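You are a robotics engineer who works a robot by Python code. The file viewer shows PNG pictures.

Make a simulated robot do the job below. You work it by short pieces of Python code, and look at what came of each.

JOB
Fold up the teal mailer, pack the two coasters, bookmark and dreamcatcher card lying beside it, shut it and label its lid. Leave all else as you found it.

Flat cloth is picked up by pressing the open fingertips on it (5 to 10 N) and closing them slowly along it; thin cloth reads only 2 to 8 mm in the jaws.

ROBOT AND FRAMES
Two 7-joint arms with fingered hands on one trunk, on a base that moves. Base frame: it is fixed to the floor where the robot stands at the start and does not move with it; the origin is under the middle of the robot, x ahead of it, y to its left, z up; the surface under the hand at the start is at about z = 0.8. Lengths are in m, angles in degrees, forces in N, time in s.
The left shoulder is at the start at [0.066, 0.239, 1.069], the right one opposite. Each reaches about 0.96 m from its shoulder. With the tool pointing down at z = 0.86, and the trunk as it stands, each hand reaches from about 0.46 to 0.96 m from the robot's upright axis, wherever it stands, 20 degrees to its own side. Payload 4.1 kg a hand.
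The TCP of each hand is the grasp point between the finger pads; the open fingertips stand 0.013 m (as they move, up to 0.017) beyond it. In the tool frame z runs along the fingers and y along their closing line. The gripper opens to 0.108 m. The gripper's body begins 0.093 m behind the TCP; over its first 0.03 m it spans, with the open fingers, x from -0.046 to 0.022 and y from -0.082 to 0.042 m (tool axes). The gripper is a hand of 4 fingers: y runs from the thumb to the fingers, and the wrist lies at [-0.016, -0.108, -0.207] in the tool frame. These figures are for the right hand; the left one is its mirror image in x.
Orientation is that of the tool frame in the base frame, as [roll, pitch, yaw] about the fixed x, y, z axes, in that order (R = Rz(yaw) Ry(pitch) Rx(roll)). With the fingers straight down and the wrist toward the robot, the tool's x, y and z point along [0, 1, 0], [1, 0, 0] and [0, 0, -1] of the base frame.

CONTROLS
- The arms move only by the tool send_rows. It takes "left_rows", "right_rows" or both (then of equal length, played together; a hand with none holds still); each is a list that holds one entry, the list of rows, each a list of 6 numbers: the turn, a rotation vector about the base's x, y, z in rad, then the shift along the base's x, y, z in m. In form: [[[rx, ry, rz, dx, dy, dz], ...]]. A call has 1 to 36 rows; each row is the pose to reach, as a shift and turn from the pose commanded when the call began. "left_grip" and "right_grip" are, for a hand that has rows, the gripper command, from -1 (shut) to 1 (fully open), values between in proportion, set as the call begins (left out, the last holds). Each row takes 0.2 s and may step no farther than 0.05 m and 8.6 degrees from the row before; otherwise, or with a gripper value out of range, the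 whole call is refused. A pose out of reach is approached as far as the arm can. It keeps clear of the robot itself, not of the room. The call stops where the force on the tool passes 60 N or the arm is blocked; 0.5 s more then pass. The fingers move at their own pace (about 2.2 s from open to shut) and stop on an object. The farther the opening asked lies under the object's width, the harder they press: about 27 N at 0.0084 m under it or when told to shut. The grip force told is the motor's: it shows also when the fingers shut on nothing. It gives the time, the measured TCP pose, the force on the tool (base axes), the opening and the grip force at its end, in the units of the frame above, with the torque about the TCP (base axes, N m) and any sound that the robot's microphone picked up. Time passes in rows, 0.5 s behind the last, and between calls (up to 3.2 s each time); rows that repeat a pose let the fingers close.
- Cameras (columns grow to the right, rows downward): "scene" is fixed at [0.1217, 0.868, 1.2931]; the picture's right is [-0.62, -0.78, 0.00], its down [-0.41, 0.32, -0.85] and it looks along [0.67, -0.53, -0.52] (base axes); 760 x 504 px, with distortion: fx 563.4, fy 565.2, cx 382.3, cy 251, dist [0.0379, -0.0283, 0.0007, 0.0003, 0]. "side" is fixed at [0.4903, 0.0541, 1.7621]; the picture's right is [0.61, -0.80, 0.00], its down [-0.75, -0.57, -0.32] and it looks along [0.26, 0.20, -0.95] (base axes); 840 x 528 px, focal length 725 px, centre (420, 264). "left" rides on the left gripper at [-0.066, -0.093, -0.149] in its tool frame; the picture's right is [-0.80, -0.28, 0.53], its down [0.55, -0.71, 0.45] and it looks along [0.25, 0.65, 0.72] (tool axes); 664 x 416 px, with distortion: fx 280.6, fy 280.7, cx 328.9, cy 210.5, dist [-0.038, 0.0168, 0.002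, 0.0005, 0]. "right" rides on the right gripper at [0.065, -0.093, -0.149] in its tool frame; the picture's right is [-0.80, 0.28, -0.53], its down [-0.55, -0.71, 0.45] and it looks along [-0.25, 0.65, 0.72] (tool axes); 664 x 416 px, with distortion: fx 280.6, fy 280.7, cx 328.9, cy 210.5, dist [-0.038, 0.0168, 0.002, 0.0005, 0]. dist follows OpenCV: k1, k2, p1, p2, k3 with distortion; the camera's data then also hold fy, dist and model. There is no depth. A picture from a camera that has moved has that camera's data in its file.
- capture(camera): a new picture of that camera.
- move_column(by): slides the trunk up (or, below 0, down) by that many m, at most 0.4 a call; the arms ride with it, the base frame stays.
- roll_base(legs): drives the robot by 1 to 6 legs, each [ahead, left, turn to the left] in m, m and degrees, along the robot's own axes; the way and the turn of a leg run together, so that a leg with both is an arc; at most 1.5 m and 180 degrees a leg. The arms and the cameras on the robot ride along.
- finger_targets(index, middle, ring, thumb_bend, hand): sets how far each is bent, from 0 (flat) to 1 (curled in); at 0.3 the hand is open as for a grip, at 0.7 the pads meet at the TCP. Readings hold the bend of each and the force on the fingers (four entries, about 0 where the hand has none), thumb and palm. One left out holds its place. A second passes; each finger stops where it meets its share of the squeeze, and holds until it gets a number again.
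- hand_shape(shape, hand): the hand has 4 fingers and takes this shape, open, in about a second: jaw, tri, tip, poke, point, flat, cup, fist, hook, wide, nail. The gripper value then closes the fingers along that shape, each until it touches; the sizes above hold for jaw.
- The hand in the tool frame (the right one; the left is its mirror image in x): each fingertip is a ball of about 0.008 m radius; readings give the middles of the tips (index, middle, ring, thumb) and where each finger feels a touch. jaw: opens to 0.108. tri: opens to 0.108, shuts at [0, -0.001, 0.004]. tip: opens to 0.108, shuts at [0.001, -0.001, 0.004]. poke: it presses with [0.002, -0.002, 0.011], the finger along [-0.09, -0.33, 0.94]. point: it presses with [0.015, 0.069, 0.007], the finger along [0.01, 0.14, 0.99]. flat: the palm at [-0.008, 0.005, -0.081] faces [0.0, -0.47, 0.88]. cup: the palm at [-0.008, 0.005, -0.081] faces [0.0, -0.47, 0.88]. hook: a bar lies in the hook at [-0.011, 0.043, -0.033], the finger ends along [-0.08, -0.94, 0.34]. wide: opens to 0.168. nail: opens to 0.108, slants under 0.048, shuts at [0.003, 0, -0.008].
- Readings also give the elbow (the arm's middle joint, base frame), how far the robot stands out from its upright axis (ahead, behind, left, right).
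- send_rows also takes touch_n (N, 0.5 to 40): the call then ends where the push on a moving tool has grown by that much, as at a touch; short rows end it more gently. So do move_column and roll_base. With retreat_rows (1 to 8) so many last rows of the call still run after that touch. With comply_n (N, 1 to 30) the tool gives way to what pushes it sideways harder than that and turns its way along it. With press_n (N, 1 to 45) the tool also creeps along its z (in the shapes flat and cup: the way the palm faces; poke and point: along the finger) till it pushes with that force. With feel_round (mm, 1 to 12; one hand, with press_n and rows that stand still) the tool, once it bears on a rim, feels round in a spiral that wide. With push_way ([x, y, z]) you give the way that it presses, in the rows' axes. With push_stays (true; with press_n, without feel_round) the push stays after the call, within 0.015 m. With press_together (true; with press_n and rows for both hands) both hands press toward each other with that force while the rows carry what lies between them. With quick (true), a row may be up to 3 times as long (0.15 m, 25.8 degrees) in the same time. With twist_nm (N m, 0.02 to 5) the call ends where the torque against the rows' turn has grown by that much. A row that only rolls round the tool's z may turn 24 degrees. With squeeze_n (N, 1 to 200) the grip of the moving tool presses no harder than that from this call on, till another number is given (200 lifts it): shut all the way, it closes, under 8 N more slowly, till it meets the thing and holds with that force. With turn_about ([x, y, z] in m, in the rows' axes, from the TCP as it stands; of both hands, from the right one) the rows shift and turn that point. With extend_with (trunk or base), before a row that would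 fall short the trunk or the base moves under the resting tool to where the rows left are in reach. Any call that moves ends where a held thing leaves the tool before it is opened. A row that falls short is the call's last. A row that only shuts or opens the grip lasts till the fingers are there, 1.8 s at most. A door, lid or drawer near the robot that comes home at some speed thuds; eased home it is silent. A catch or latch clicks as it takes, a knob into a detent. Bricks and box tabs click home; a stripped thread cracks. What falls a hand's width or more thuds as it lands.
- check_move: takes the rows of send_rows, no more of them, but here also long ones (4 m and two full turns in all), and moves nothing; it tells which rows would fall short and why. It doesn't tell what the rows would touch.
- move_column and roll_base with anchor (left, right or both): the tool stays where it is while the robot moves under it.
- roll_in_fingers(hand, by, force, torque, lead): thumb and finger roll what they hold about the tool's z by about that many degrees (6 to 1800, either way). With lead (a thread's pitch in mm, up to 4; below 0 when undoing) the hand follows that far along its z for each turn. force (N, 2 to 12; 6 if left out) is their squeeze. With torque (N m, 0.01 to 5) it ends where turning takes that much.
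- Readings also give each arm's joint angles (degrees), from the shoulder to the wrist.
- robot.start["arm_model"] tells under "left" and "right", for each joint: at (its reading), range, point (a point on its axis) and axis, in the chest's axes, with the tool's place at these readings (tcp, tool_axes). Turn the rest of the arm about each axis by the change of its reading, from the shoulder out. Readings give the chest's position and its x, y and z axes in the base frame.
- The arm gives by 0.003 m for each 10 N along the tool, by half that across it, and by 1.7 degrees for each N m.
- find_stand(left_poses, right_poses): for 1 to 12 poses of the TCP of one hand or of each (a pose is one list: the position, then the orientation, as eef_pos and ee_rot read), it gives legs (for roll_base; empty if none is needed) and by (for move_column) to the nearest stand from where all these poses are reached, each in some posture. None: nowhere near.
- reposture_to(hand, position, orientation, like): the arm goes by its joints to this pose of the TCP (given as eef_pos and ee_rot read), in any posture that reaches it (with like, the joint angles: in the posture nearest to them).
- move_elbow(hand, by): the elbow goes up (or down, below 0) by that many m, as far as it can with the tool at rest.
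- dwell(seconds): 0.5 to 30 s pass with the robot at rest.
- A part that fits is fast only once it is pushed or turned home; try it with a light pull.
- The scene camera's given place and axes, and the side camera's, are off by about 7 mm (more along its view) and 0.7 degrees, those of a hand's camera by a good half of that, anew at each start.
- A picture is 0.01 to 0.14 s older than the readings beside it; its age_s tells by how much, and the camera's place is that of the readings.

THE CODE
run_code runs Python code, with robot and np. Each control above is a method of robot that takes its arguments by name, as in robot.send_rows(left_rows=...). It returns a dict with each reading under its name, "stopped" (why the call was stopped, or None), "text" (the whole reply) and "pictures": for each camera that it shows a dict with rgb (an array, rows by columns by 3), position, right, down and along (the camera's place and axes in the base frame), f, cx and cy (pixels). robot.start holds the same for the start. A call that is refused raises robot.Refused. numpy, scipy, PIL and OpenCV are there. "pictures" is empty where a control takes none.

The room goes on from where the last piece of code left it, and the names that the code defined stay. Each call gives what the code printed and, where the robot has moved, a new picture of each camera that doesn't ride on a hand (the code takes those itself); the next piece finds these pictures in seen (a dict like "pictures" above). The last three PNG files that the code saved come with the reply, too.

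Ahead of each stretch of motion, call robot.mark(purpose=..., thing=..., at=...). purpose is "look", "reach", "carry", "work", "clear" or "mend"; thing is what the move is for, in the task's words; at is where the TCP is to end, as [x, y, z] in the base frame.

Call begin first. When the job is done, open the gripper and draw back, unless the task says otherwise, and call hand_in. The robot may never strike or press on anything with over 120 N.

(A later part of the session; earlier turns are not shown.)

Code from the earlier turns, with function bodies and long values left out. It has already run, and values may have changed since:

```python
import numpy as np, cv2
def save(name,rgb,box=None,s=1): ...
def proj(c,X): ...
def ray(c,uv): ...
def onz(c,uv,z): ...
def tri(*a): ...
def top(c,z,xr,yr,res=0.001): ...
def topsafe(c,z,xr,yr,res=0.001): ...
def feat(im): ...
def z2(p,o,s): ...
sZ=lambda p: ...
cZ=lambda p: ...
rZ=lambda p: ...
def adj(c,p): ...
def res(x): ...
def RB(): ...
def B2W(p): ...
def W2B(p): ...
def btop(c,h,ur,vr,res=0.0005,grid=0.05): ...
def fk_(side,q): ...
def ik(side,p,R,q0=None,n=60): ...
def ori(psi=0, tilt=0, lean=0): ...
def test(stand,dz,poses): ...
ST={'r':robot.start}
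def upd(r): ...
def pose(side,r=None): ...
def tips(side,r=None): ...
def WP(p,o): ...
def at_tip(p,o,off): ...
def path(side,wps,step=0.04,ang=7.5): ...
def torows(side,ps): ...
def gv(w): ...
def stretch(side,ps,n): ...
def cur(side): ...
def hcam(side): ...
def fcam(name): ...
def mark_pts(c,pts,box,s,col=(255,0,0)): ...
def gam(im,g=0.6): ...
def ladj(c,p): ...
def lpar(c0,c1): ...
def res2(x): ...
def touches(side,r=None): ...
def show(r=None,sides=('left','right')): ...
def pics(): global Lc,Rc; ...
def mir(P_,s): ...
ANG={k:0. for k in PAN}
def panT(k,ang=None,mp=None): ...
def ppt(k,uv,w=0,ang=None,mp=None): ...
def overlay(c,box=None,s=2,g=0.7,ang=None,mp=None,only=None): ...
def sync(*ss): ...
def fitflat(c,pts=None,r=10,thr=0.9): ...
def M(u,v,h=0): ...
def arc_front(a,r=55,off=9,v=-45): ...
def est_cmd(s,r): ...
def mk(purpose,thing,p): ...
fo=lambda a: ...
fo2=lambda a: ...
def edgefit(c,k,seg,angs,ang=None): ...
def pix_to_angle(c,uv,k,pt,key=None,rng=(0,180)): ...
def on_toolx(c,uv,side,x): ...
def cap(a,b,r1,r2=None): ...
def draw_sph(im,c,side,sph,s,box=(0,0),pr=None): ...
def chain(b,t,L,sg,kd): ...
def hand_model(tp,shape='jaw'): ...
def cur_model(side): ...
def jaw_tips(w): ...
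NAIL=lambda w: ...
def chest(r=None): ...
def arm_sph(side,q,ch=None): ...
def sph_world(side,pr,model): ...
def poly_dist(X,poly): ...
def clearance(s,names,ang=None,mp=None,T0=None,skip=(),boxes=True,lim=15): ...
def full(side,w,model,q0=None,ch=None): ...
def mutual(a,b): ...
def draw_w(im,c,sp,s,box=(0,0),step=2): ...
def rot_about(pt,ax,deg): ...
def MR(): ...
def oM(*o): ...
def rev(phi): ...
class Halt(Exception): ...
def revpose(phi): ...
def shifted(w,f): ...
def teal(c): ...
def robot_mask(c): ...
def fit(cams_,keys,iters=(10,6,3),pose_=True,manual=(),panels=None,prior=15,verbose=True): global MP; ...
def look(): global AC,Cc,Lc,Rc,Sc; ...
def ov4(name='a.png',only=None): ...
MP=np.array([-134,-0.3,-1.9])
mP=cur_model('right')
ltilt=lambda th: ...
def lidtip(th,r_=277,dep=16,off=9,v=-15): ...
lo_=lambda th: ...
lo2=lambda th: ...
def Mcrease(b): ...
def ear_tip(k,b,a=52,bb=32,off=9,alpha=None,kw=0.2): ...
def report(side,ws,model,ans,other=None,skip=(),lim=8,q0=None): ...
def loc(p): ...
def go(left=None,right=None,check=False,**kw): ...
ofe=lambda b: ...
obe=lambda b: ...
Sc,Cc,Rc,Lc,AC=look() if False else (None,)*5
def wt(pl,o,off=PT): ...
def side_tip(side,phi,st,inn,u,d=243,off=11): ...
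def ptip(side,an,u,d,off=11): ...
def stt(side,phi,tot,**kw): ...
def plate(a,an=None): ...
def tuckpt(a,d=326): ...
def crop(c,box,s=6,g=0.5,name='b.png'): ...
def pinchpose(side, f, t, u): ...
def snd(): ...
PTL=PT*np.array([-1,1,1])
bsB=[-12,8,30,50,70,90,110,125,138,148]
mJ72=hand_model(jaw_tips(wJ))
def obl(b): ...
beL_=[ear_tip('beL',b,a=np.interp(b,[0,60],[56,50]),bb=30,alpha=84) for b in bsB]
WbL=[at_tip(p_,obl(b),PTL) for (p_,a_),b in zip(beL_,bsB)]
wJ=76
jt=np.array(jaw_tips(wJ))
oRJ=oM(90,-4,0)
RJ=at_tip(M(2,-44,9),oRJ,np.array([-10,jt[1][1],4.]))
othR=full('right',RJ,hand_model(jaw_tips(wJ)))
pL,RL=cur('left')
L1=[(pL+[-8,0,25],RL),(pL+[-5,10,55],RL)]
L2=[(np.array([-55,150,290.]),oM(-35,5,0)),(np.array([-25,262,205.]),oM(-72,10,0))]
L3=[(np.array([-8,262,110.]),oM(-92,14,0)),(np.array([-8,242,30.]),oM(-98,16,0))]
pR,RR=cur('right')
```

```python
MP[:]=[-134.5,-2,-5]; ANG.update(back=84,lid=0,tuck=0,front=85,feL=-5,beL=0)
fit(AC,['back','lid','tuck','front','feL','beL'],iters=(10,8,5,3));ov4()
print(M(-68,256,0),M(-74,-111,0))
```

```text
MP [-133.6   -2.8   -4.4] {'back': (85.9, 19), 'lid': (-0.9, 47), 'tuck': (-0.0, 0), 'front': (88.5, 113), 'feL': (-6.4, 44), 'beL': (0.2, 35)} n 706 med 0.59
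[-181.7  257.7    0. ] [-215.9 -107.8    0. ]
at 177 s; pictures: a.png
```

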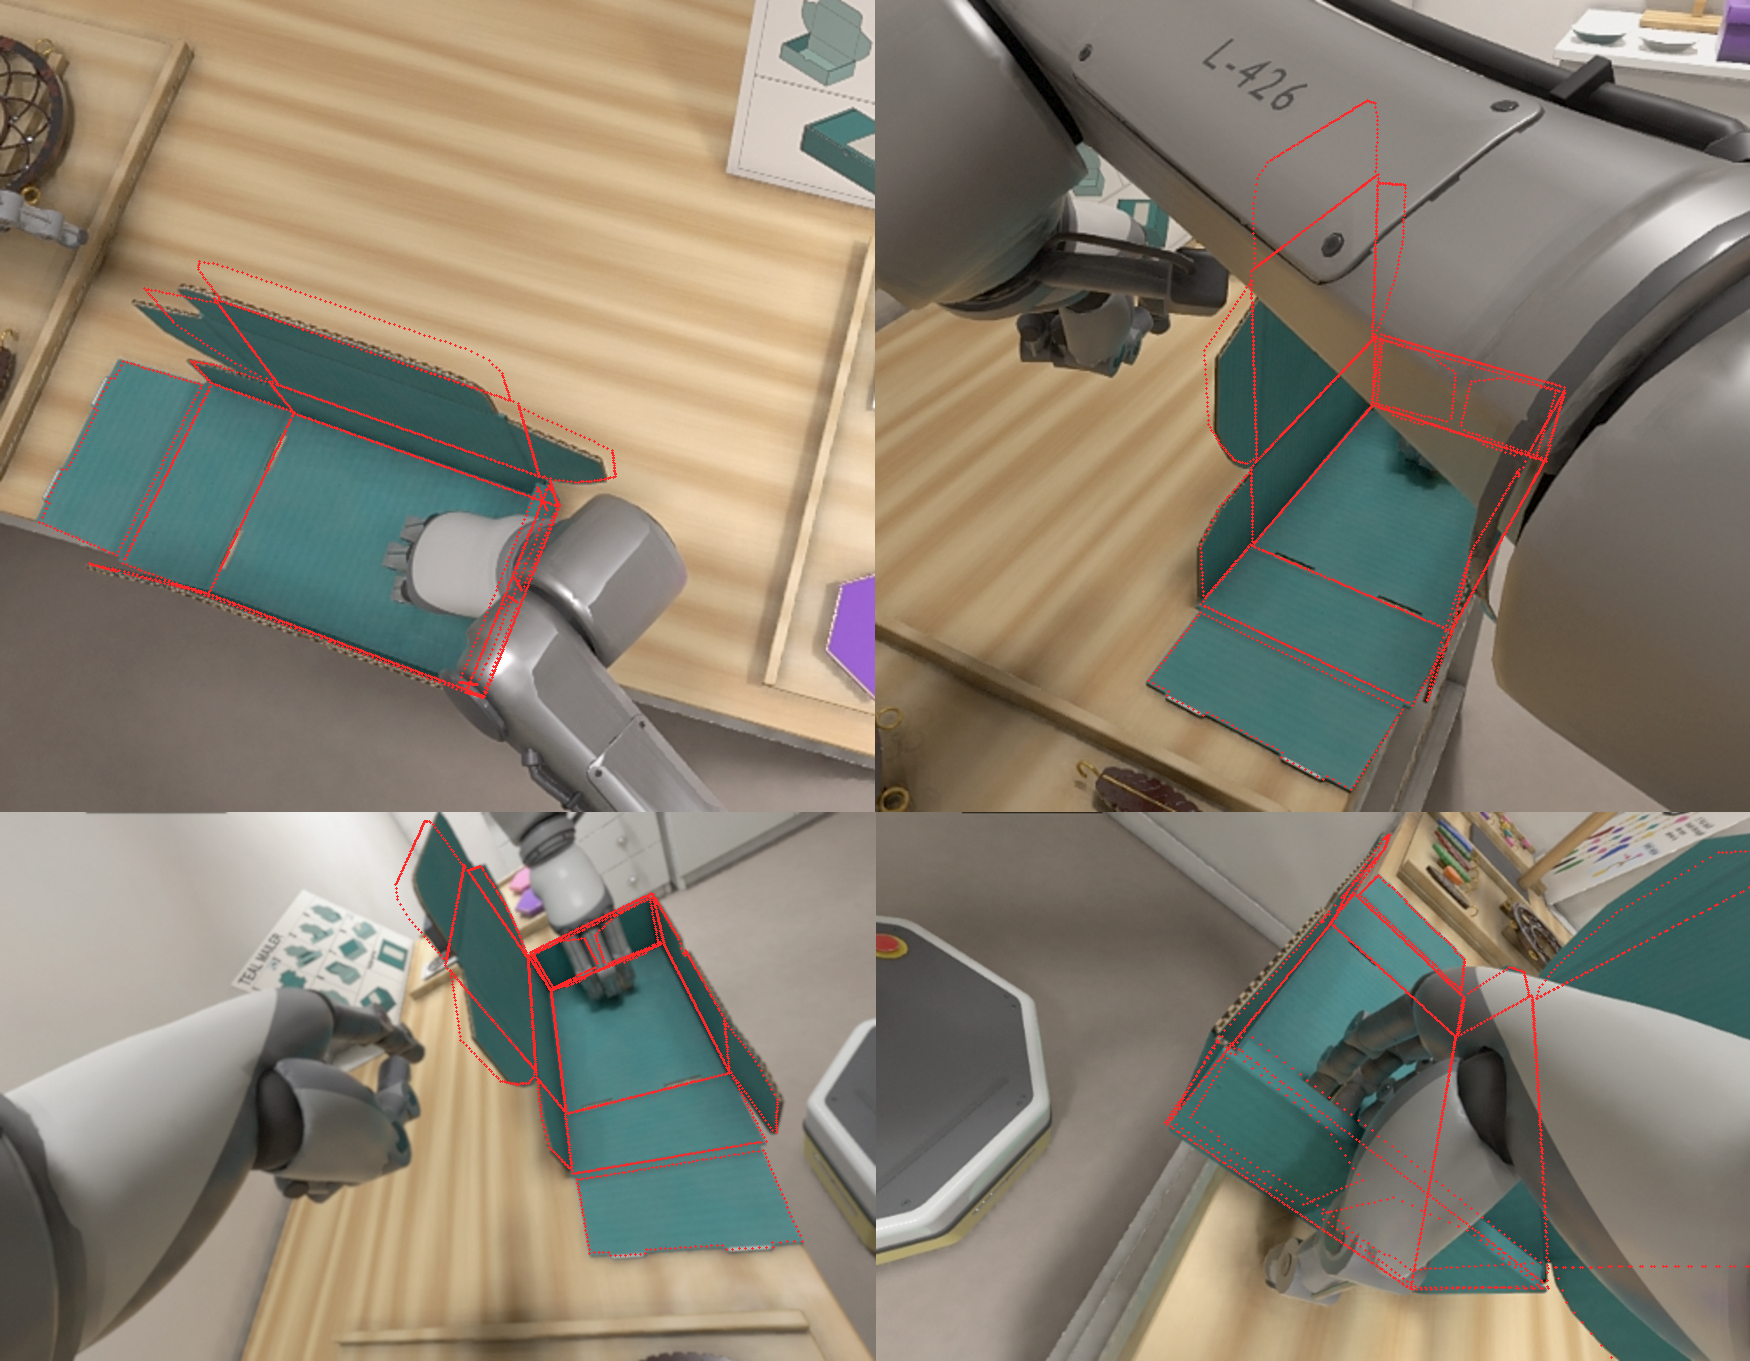

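```python
ANG.update(lid=4,tuck=1)
o_=oM(-95,16,0)
pS=at_tip(M(100,150,28),o_,PTL); pE=at_tip(M(66,150,28),oM(-92,16,0),PTL)
L3=[(pS[0]+[12,45,85],oM(-86,14,0)),(pS[0]+[6,18,20],o_),(pS[0],o_,15)]
othR=full('right',cur('right'),cur_model('right'))
report('left',[w[:2] for w in L3]+[pE],mP,[ANG]*4,other=othR,lim=16)
go(left=L3+[pE],check=True)
```

```text
0 [ 15 247  93] {} ('indextip', 'ring', 238) [ 66 -76 -80] 
1 [  9 220  28] {} ('indextip', 'ring', 202) [ 49 -84 -95] 
2 [  3 202   8] {'index/beL': 11, 'indextip/beL': 12} ('indextip', 'ring', 184) [ 50 -81 -95] 
3 [-35 206   8] {'index/beL': 2, 'indextip/beL': 2, 'middle/beL': 13, 'thumbtip/beL': 2} ('indextip', 'ring', 172) [ 68 -73 -87] 
8 rows: every row is in reach
at 177 s; pictures: scene, side
```

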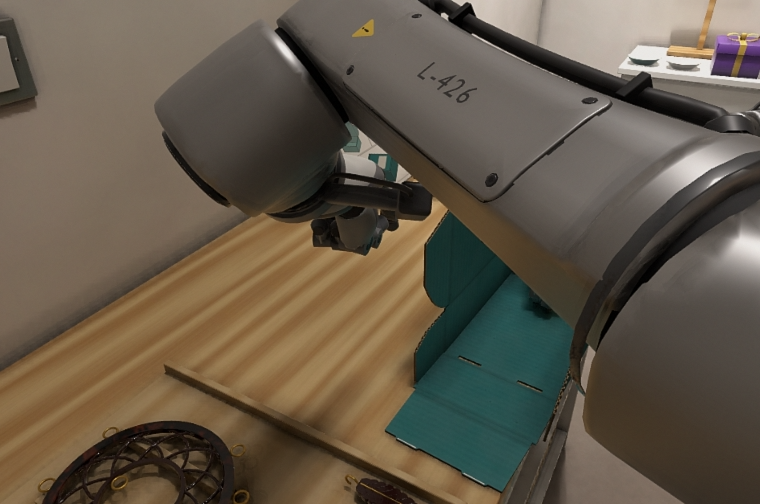

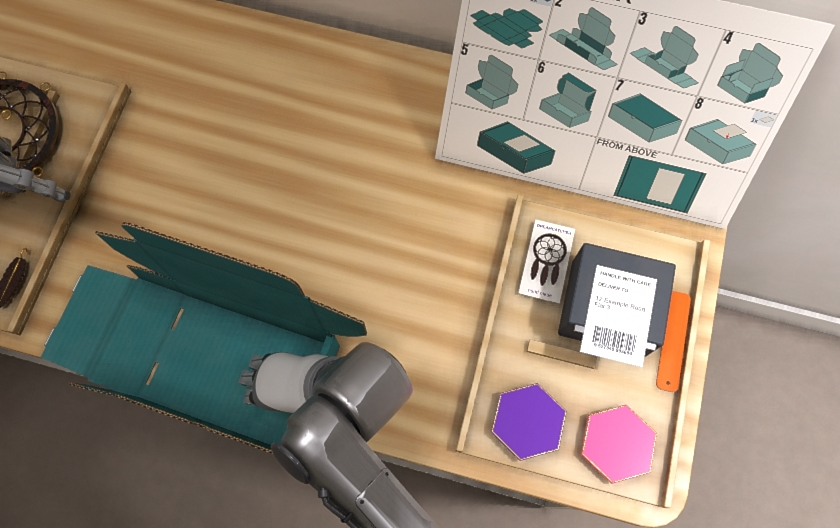

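```python
go(left=L3,quiet=True)
pR,RR=cur('right')
mk("mend","mailer, turned back so that the left flap overhangs",pE[0])
go(right=[(pR+[0,0,0.5],RR)]*2,press_n=3,push_way=[0,0,-1],push_stays=True)
go(left=[(pE[0],pE[1],8)])
show()
look(); MP[:]=[-137.5,-3.5,0.3]; ANG['beL']=5; fit(AC,['back','lid','front','feL','beL'],iters=(10,8,5,3));ov4()
print(M(-68,256,0),M(-74,-111,0))
```

```text
t 179.5 stopped: None
  right tcp [-151.   -95.3   18.8] ori [89.4 -3.2 -0.6] F [-0.9  0.5  7.9] w 0.0765 gf 0.1 jaw ff [0.0, 8.2, 0.1, 0.1, 0.1, 0.0]
     tips [[-159, -51, 11], [-141, -48, 11], [-123, -50, 16], [-146, -141, 19]] touch [None, [-139.9, -49.7, 2.1], None, None] q [30, 28, -44, 110, 59, -77, -30]
t 180.9 stopped: None
  left tcp [-34.1 206.9   8.8] ori [-96.7  16.3   0.1] F [ 0.3  1.1 -0.2] w 0.0 gf 0.1 point ff [0.5, 0.1, 0.0, 0.1, 0.0, 0.0]
     tips [[-57, 144, 27], [-20, 230, 66], [-3, 233, 71], [-48, 184, 46]] touch [[-63.6, 143.2, 28.2], None, None, None] q [41, 46, -41, 69, 115, -74, -86]
t 180.9 stopped: None
  left tcp [-34.1 206.9   8.8] ori [-96.7  16.3   0.1] F [ 0.3  1.1 -0.2] w 0.0 gf 0.1 point ff [0.5, 0.1, 0.0, 0.1, 0.0, 0.0]
     tips [[-57, 144, 27], [-20, 230, 66], [-3, 233, 71], [-48, 184, 46]] touch [[-63.6, 143.2, 28.2], None, None, None] q [41, 46, -41, 69, 115, -74, -86]
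  right tcp [-152.   -95.6   17.5] ori [89.5 -4.1 -0.3] F [-0.7 -1.   3.2] w 0.0751 gf 0.1 jaw ff [0.2, 2.4, 0.1, 0.0, 0.1, 0.0]
     tips [[-160, -51, 9], [-141, -51, 10], [-124, -50, 14], [-147, -142, 19]] touch [[-164.7, -47.5, 1.3], [-140.5, -51.5, 1.2], None, None] q [30, 28, -45, 110, 59, -77, -30]
MP [-138.    -4.    -0.1] {'back': (86.2, 36), 'lid': (3.8, 44), 'front': (88.3, 115), 'feL': (-4.2, 43), 'beL': (7.4, 24)} n 925 med 0.78
[-205.5  252.1    0. ] [-212.2 -114.9    0. ]
at 181 s; pictures: scene, side, a.png
```

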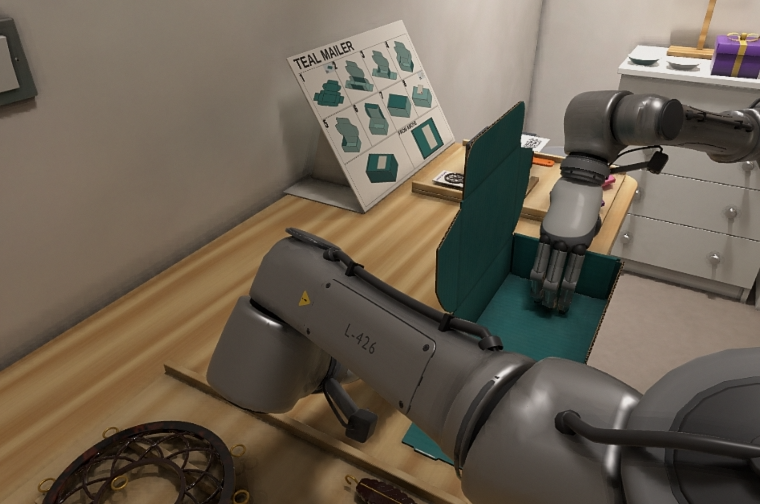

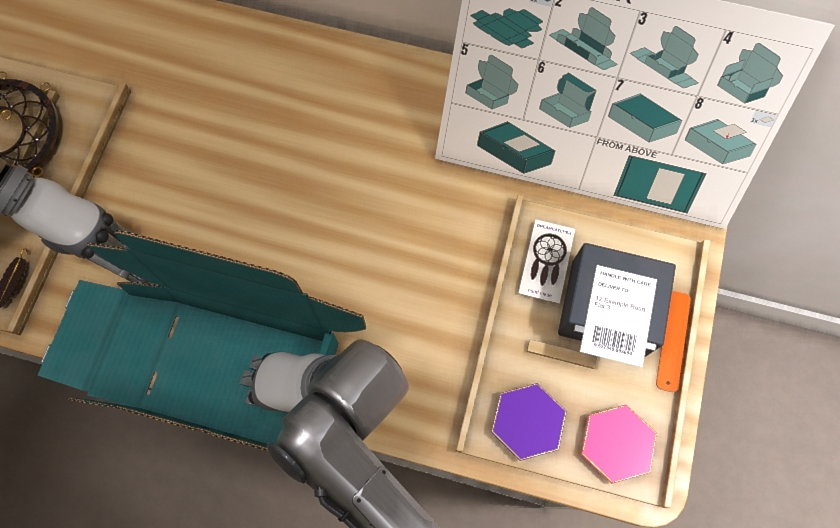

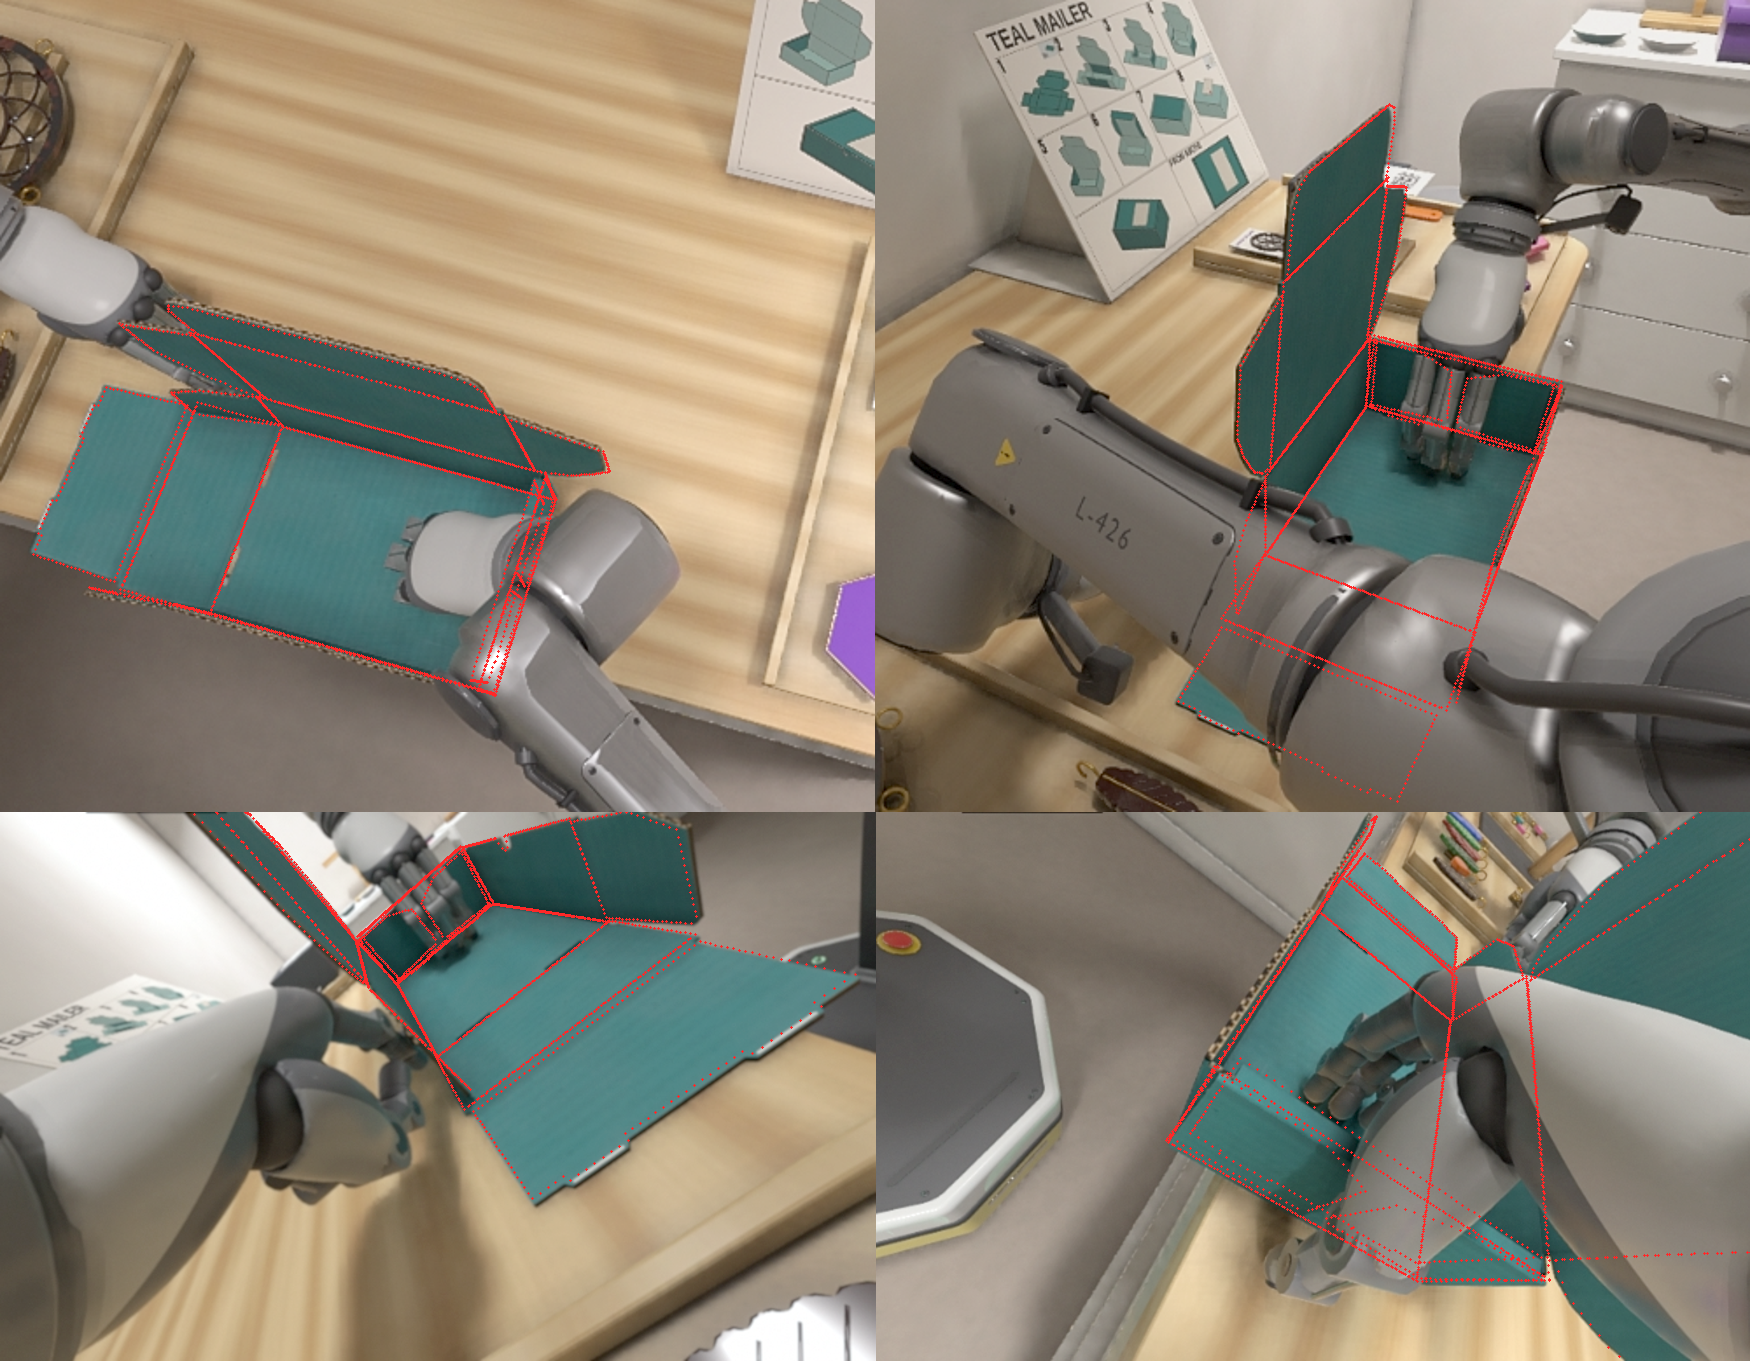

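```python
pR,RR=cur('right')
mk("work","back left corner ear of the mailer",M(0,120,35))
go(right=[(pR+[0,0,-7],RR)]*3,press_n=20,push_way=[0,0,-1],push_stays=True)
bsB=[22,40,56,72,90,110,125,138,150]
def obl(b): return oM(np.interp(b,[8,30,60,100,150],[-92,-84,-68,-52,-40]),np.interp(b,[8,30,60,150],[16,12,8,0]),0)
beL_=[ear_tip('beL',b,a=np.interp(b,[8,40],[44,50]),bb=30,alpha=87) for b in bsB]
WbL=[at_tip(p_,obl(b),PTL) for (p_,a_),b in zip(beL_,bsB)]
othR=full('right',cur('right'),cur_model('right'))
report('left',WbL,mP,[a_ for p_,a_ in beL_],other=othR,lim=14)
go(left=WbL,check=True)
```

```text
t 182.1 stopped: None
  right tcp [-151.5  -93.3   14.7] ori [89.4 -2.6 -0.4] F [-0.6 -2.2 19.3] w 0.0734 gf 0.0 jaw ff [13.9, 6.1, 0.0, 0.0, 0.0, 0.0]
     tips [[-160, -49, 8], [-141, -48, 8], [-124, -48, 13], [-146, -139, 15]] touch [[-163.7, -45.8, 1.2], [-139.9, -50.2, 0.5], None, None] q [30, 28, -44, 110, 60, -76, -31]
0 [-59 221  13] {'index/beL': 1, 'indextip/beL': 0} ('indextip', 'ring', 178) [ 83 -62 -74] 
1 [-85 220  18] {'index/beL': 2, 'indextip/beL': 0} ('indextip', 'ring', 172) [ 97 -50 -60] 
2 [-107  212   21] {'index/beL': 3, 'indextip/beL': 0} ('indextip', 'middle', 161) [107 -39 -40] 
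3 [-125  199   23] {'index/beL': 4, 'indextip/beL': 0} ('indextip', 'middle', 148) [115 -35 -20] 
4 [-139  182   25] {'index/beL': 5, 'indextip/beL': 0} ('indextip', 'middle', 133) [120 -38   0] 
5 [-147  161   28] {'index/beL': 6, 'indextip/beL': 0} ('indextip', 'middle', 115) [123 -46  12] 
6 [-147  146   29] {'index/beL': 6, 'indextip/beL': 0} ('indextip', 'middle', 104) [123 -51  18] 
7 [-144  133   30] {'index/beL': 6, 'indextip/beL': 0} ('indextip', 'middle', 96) [124 -56  23] 
8 [-140  123   31] {'index/beL': 6, 'indextip/beL': 0} ('indextip', 'ring', 89) [123 -59  26] 
12 rows: every row is in reach
at 182 s; pictures: scene, side
```

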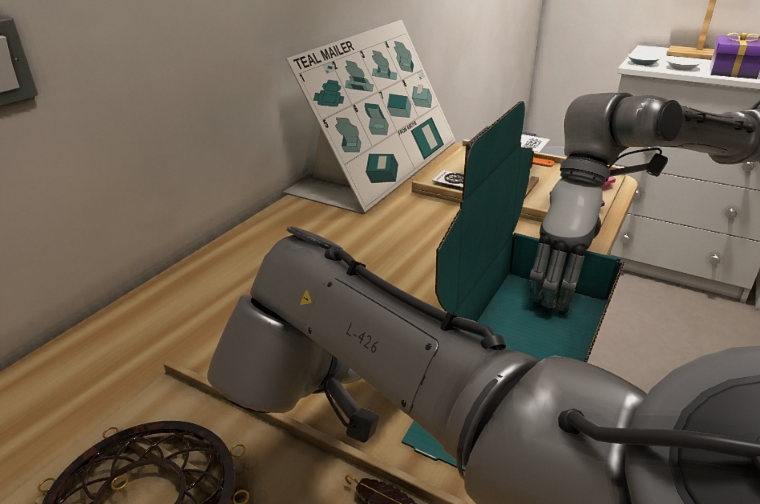

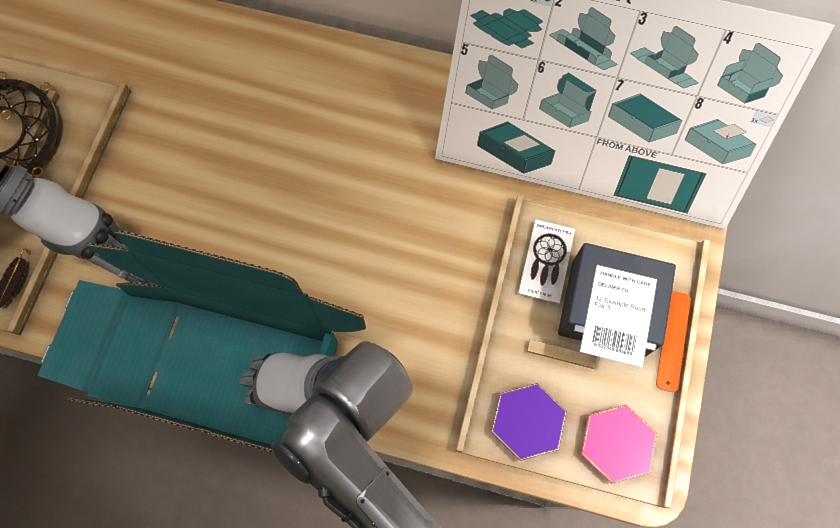

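```python
go(left=WbL)
show()
look(); ANG['beL']=148; fit(AC,['back','lid','front','feL','beL']);ov4()
```

```text
t 185.8 stopped: None
  left tcp [-140.1  123.5   30.1] ori [-40.4  -0.    0.2] F [-0.8 -0.2  0. ] w 0.0 gf 0.0 point ff [0.5, 0.0, 0.1, 0.0, 0.1, 0.1]
     tips [[-99, 68, 30], [-139, 137, 91], [-131, 151, 98], [-122, 92, 59]] touch [[-89.9, 67.2, 33.4], None, None, None] q [19, 49, -48, 124, 31, -60, 26]
t 185.8 stopped: None
  left tcp [-140.1  123.5   30.1] ori [-40.4  -0.    0.2] F [-0.8 -0.2  0. ] w 0.0 gf 0.0 point ff [0.5, 0.0, 0.1, 0.0, 0.1, 0.1]
     tips [[-99, 68, 30], [-139, 137, 91], [-131, 151, 98], [-122, 92, 59]] touch [[-89.9, 67.2, 33.4], None, None, None] q [19, 49, -48, 124, 31, -60, 26]
  right tcp [-151.5  -93.1   15.1] ori [89.4 -2.7 -0.7] F [-1.8 -0.2 18.9] w 0.0751 gf 0.0 jaw ff [2.3, 16.9, 0.1, 0.0, 0.0, 0.1]
     tips [[-160, -46, 10], [-141, -48, 9], [-124, -47, 13], [-146, -139, 15]] touch [[-163.6, -42.7, -0.1], [-142.0, -49.5, 0.7], None, None] q [30, 28, -44, 110, 59, -76, -31]
MP [-136.7   -4.1    0.1] {'back': (87.2, 44), 'lid': (2.8, 13), 'front': (87.1, 132), 'feL': (-5.9, 51), 'beL': (146.7, 15)} n 922 med 0.56
at 186 s; pictures: scene, side, a.png
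```

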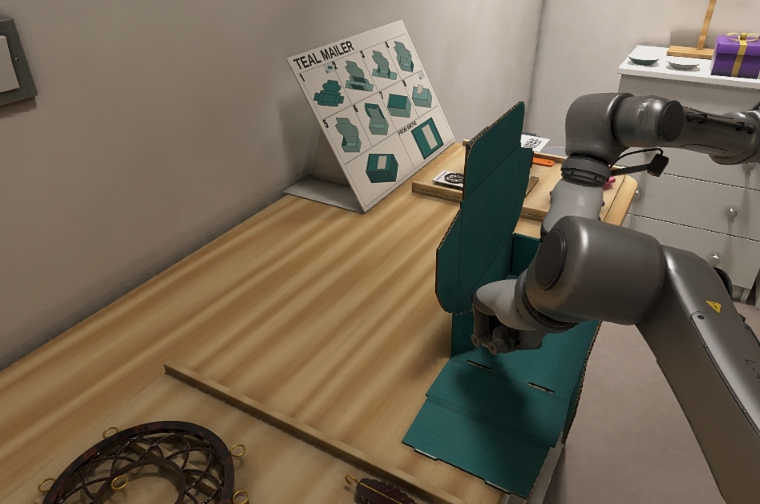

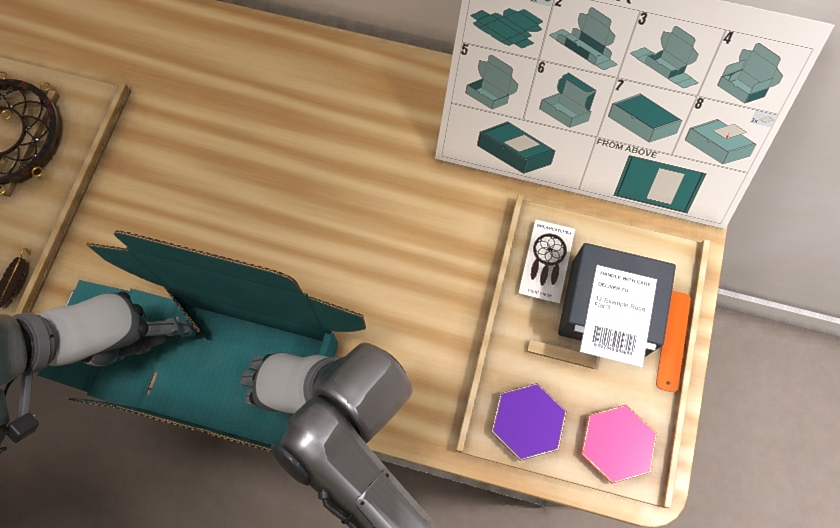

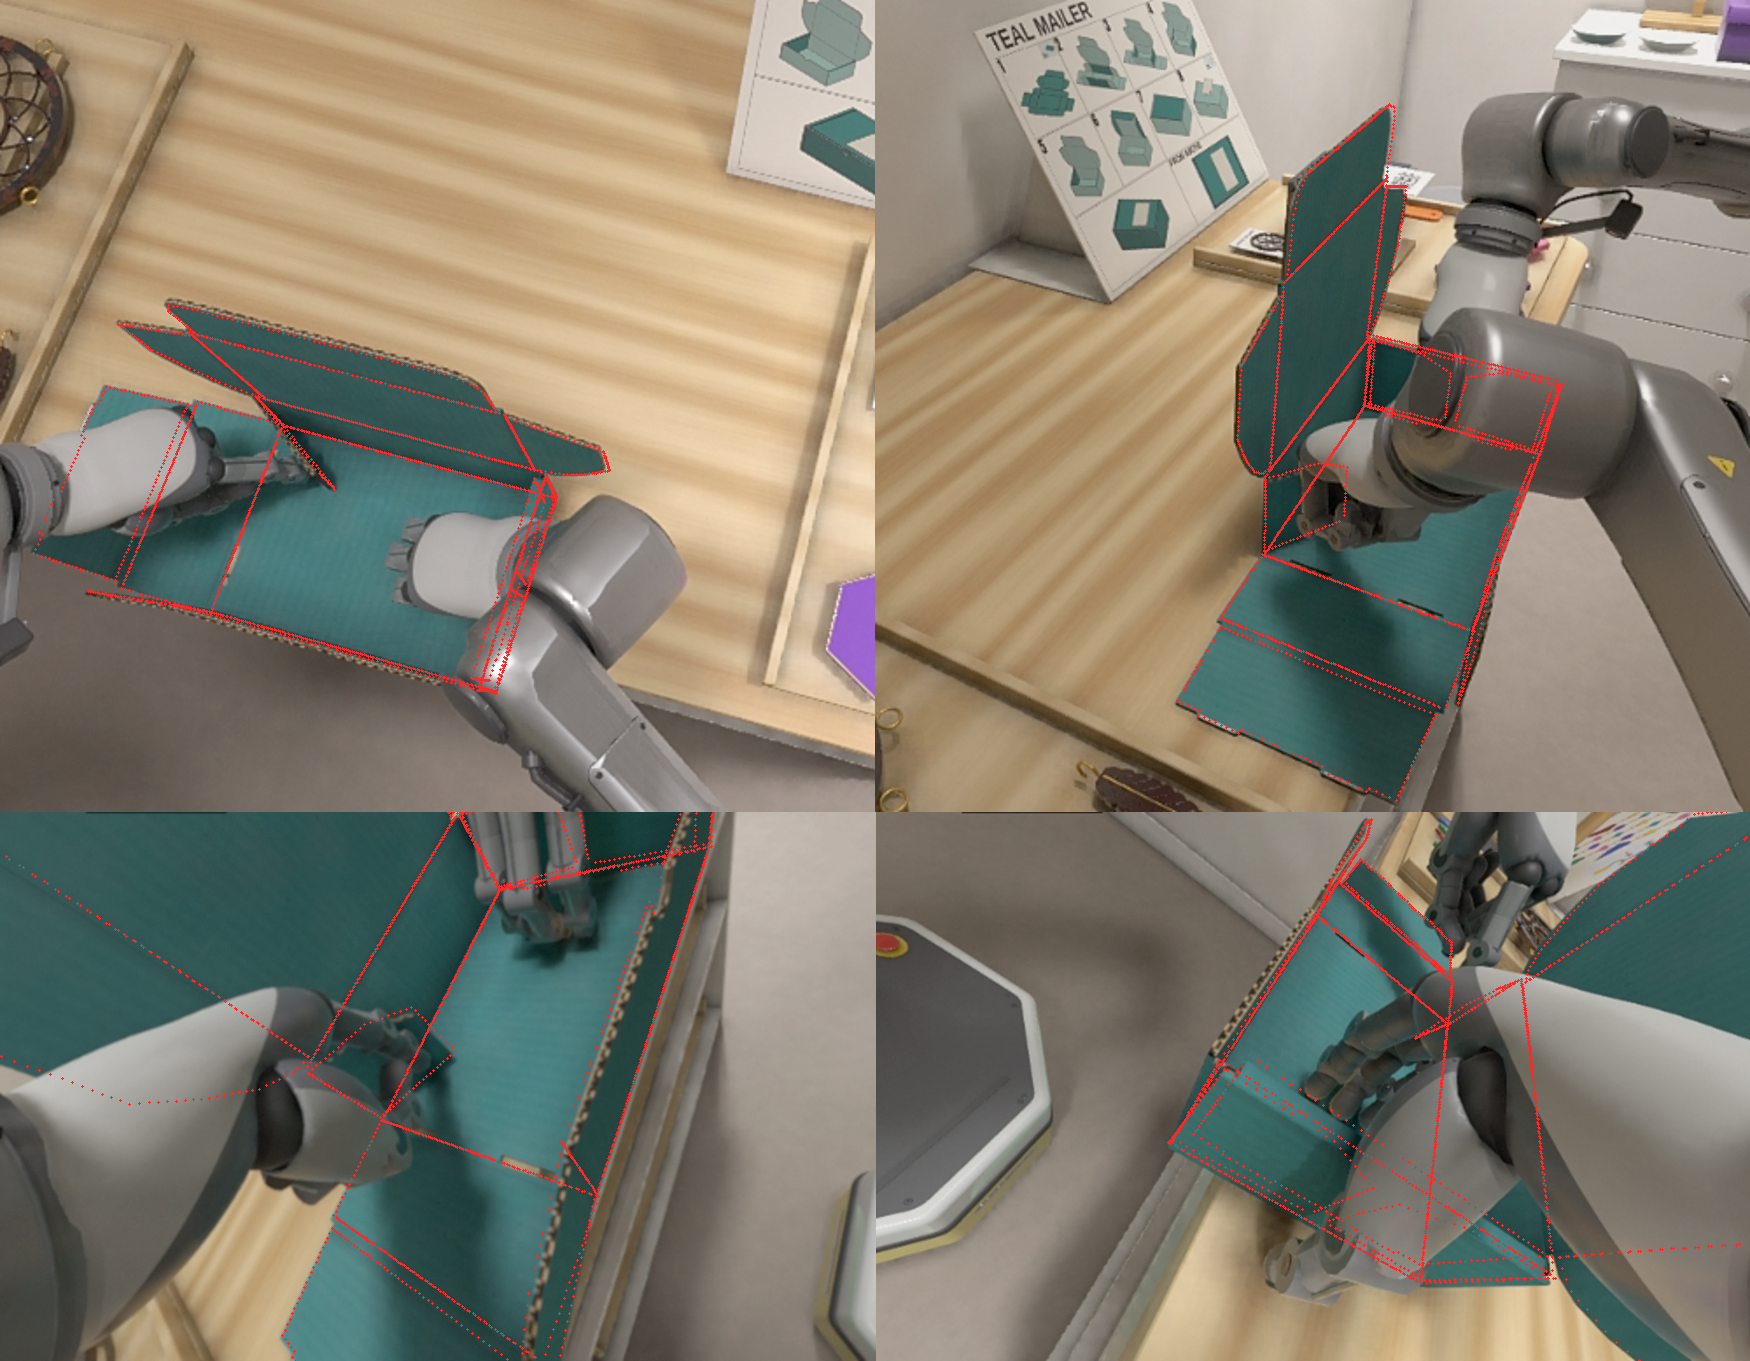

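```python
ANG.update(beL=76,back=86,lid=4,front=86,feL=-6)
def ofl(b): return oM(np.interp(b,[-8,90,150],[-66,-76,-84]),np.interp(b,[-8,150],[0,0]),0)
oo=ofl(-8)
trL=[wt((28,105,33),oM(-48,0,0),PTL),wt((22,150,36),oM(-58,0,0),PTL),wt((-25,195,38),oo,PTL),wt((-80,204,35),oo,PTL),wt((-104,190,32),oo,PTL),wt((-102,166,31),oo,PTL)]
bsF=[-8,10,30,50,70,90,110,125,138,148]
feL_=[ear_tip('feL',b,a=51,bb=32,alpha=87) for b in bsF]
WfL=[at_tip(p_,ofl(b),PTL) for (p_,a_),b in zip(feL_,bsF)]
othR=full('right',cur('right'),cur_model('right'))
report('left',trL+WfL,mP,[ANG]*len(trL)+[a_ for p_,a_ in feL_],other=othR,lim=12)
go(left=trL+WfL,check=True)
```

```text
0 [-145  162   32] {'index/beL': 2, 'indextip/beL': 4, 'thumbtip/beL': -3} ('indextip', 'middle', 118) [123 -52  15] 
1 [-140  212   35] {} ('indextip', 'middle', 161) [120 -43  -4] 
2 [-177  260   37] {} ('indextip', 'middle', 205) [122 -38 -22] 
3 [-232  269   34] {} ('indextip', 'middle', 225) [128 -32 -19] 
4 [-256  255   31] {} ('indextip', 'middle', 221) [132 -32 -14] 
5 [-254  231   30] {'index/feL': 9, 'indextip/feL': 9} ('indextip', 'middle', 198) [133 -36  -9] 
6 [-245  224   30] {'index/feL': 0, 'indextip/feL': 0, 'thumbtip/feL': 11} ('indextip', 'middle', 188) [132 -37  -9] 
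7 [-227  227   31] {'index/feL': 1, 'indextip/feL': 0} ('indextip', 'middle', 185) [130 -37 -14] 
8 [-207  225   32] {'index/feL': 3, 'indextip/feL': 0} ('indextip', 'middle', 176) [127 -39 -18] 
9 [-188  217   33] {'index/feL': 4, 'indextip/feL': 0} ('indextip', 'middle', 164) [124 -41 -22] 
10 [-174  204   33] {'index/feL': 5, 'indextip/feL': 0} ('indextip', 'middle', 148) [122 -43 -24] 
11 [-165  187   34] {'index/feL': 5, 'indextip/feL': 0} ('indextip', 'middle', 131) [120 -44 -25] 
12 [-161  169   34] {'index/feL': 4, 'indextip/feL': 0} ('indextip', 'middle', 113) [120 -46 -26] 
13 [-162  156   34] {'index/feL': 4, 'indextip/feL': 0, 'ring/beL': 12} ('indextip', 'middle', 101) [120 -47 -27] 
14 [-166  146   33] {'index/feL': 3, 'indextip/feL': 0, 'ring/beL': 6} ('indextip', 'middle', 92) [120 -48 -27] 
15 [-170  139   33] {'index/feL': 2, 'indextip/feL': 0, 'ring/beL': 8} ('indextip', 'middle', 88) [120 -48 -27] 
20 rows: every row is in reach
at 186 s; pictures: scene, side
```

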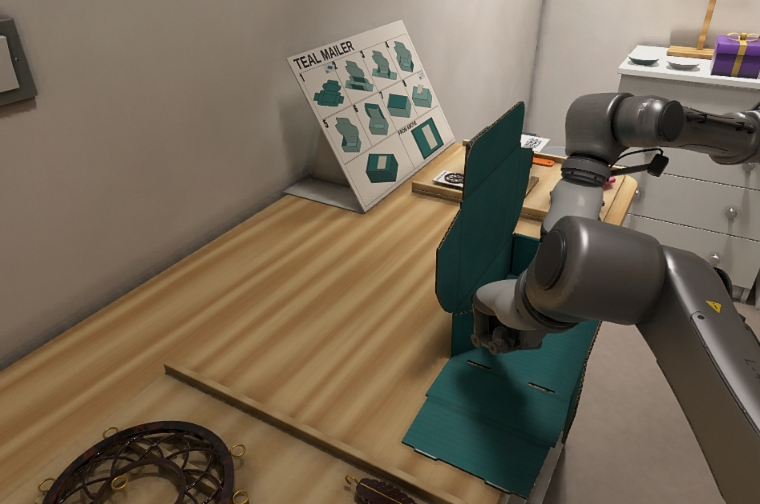

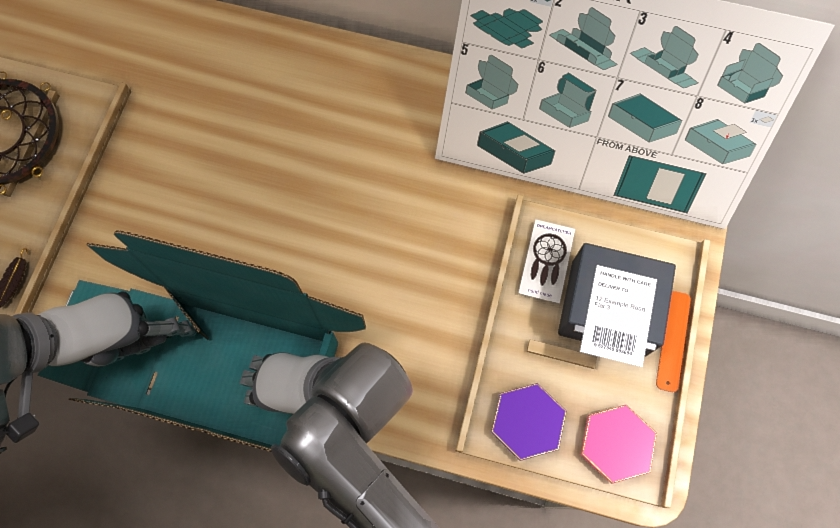

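```python
def Fz(side):
    r=ST['r']; return r[side+'_contact_force'][2]
def keep(side='right',n=20):
    if Fz(side)<n*0.7:
        sync(); p_,R_=cur(side); print('re-press',Fz(side))
        go(**{side:[(p_+[0,0,-5],R_)]*3},press_n=n,push_way=[0,0,-1],push_stays=True)
mk("reach","front left corner ear of the mailer",trL[-1][0])
go(left=trL,quiet=True); show(); keep()
mk("work","front left corner ear of the mailer",WfL[-1][0])
go(left=WfL)
show()
look(); ANG['feL']=146; fit(AC,['back','lid','front','feL','beL']);ov4()
```

```text
t 188.4 stopped: None
  left tcp [-252.9  232.7   30.8] ori [-66.2  -0.1   0. ] F [0.5 0.8 0.3] w 0.0 gf 0.1 point ff [0.0, 0.0, 0.0, 0.1, 0.1, 0.0]
     tips [[-239, 164, 31], [-246, 244, 92], [-232, 253, 99], [-250, 197, 60]] touch None q [12, 78, -50, 133, 59, -36, -9]
  right tcp [-151.   -96.6   15. ] ori [89.3 -2.6 -0.7] F [-0.1 -4.6 19.9] w 0.0752 gf 0.1 jaw ff [6.6, 13.5, 0.1, 0.0, 0.0, 0.0]
     tips [[-159, -52, 9], [-142, -50, 9], [-123, -51, 13], [-146, -143, 15]] touch [[-163.0, -49.1, 0.5], [-140.0, -51.9, 0.3], None, None] q [30, 28, -44, 110, 60, -76, -31]
t 190.9 stopped: None
  left tcp [-170.9  138.8   31.5] ori [-83.4  -0.1  -0. ] F [ 1.9  0.7 -0.2] w 0.1034 gf 0.0 point ff [0.7, 0.0, 0.0, 0.1, 0.1, 0.0]
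     tips [[-177, 70, 31], [-161, 147, 93], [-145, 152, 100], [-178, 103, 61]] touch [[-181.3, 63.1, 25.9], None, None, None] q [34, 62, -58, 121, 75, -49, -26]
t 190.9 stopped: None
  left tcp [-170.9  138.8   31.5] ori [-83.4  -0.1  -0. ] F [ 1.9  0.7 -0.2] w 0.1034 gf 0.0 point ff [0.7, 0.0, 0.0, 0.1, 0.1, 0.0]
     tips [[-177, 70, 31], [-161, 147, 93], [-145, 152, 100], [-178, 103, 61]] touch [[-181.3, 63.1, 25.9], None, None, None] q [34, 62, -58, 121, 75, -49, -26]
  right tcp [-151.3  -96.7   14.9] ori [89.3 -2.6 -0.7] F [-1.5 -4.8 19.8] w 0.0752 gf 0.0 jaw ff [6.0, 14.1, 0.1, 0.0, 0.0, 0.0]
     tips [[-159, -50, 8], [-141, -52, 9], [-124, -51, 13], [-146, -143, 15]] touch [[-163.3, -48.0, 0.6], [-141.1, -51.0, -0.2], None, None] q [30, 28, -44, 110, 60, -76, -31]
MP [-136.9   -4.    -0. ] {'back': (86.7, 27), 'lid': (3.4, 14), 'front': (87.5, 139), 'feL': (152.8, 42), 'beL': (89.0, 20)} n 920 med 0.6
at 191 s; pictures: scene, side, a.png
```

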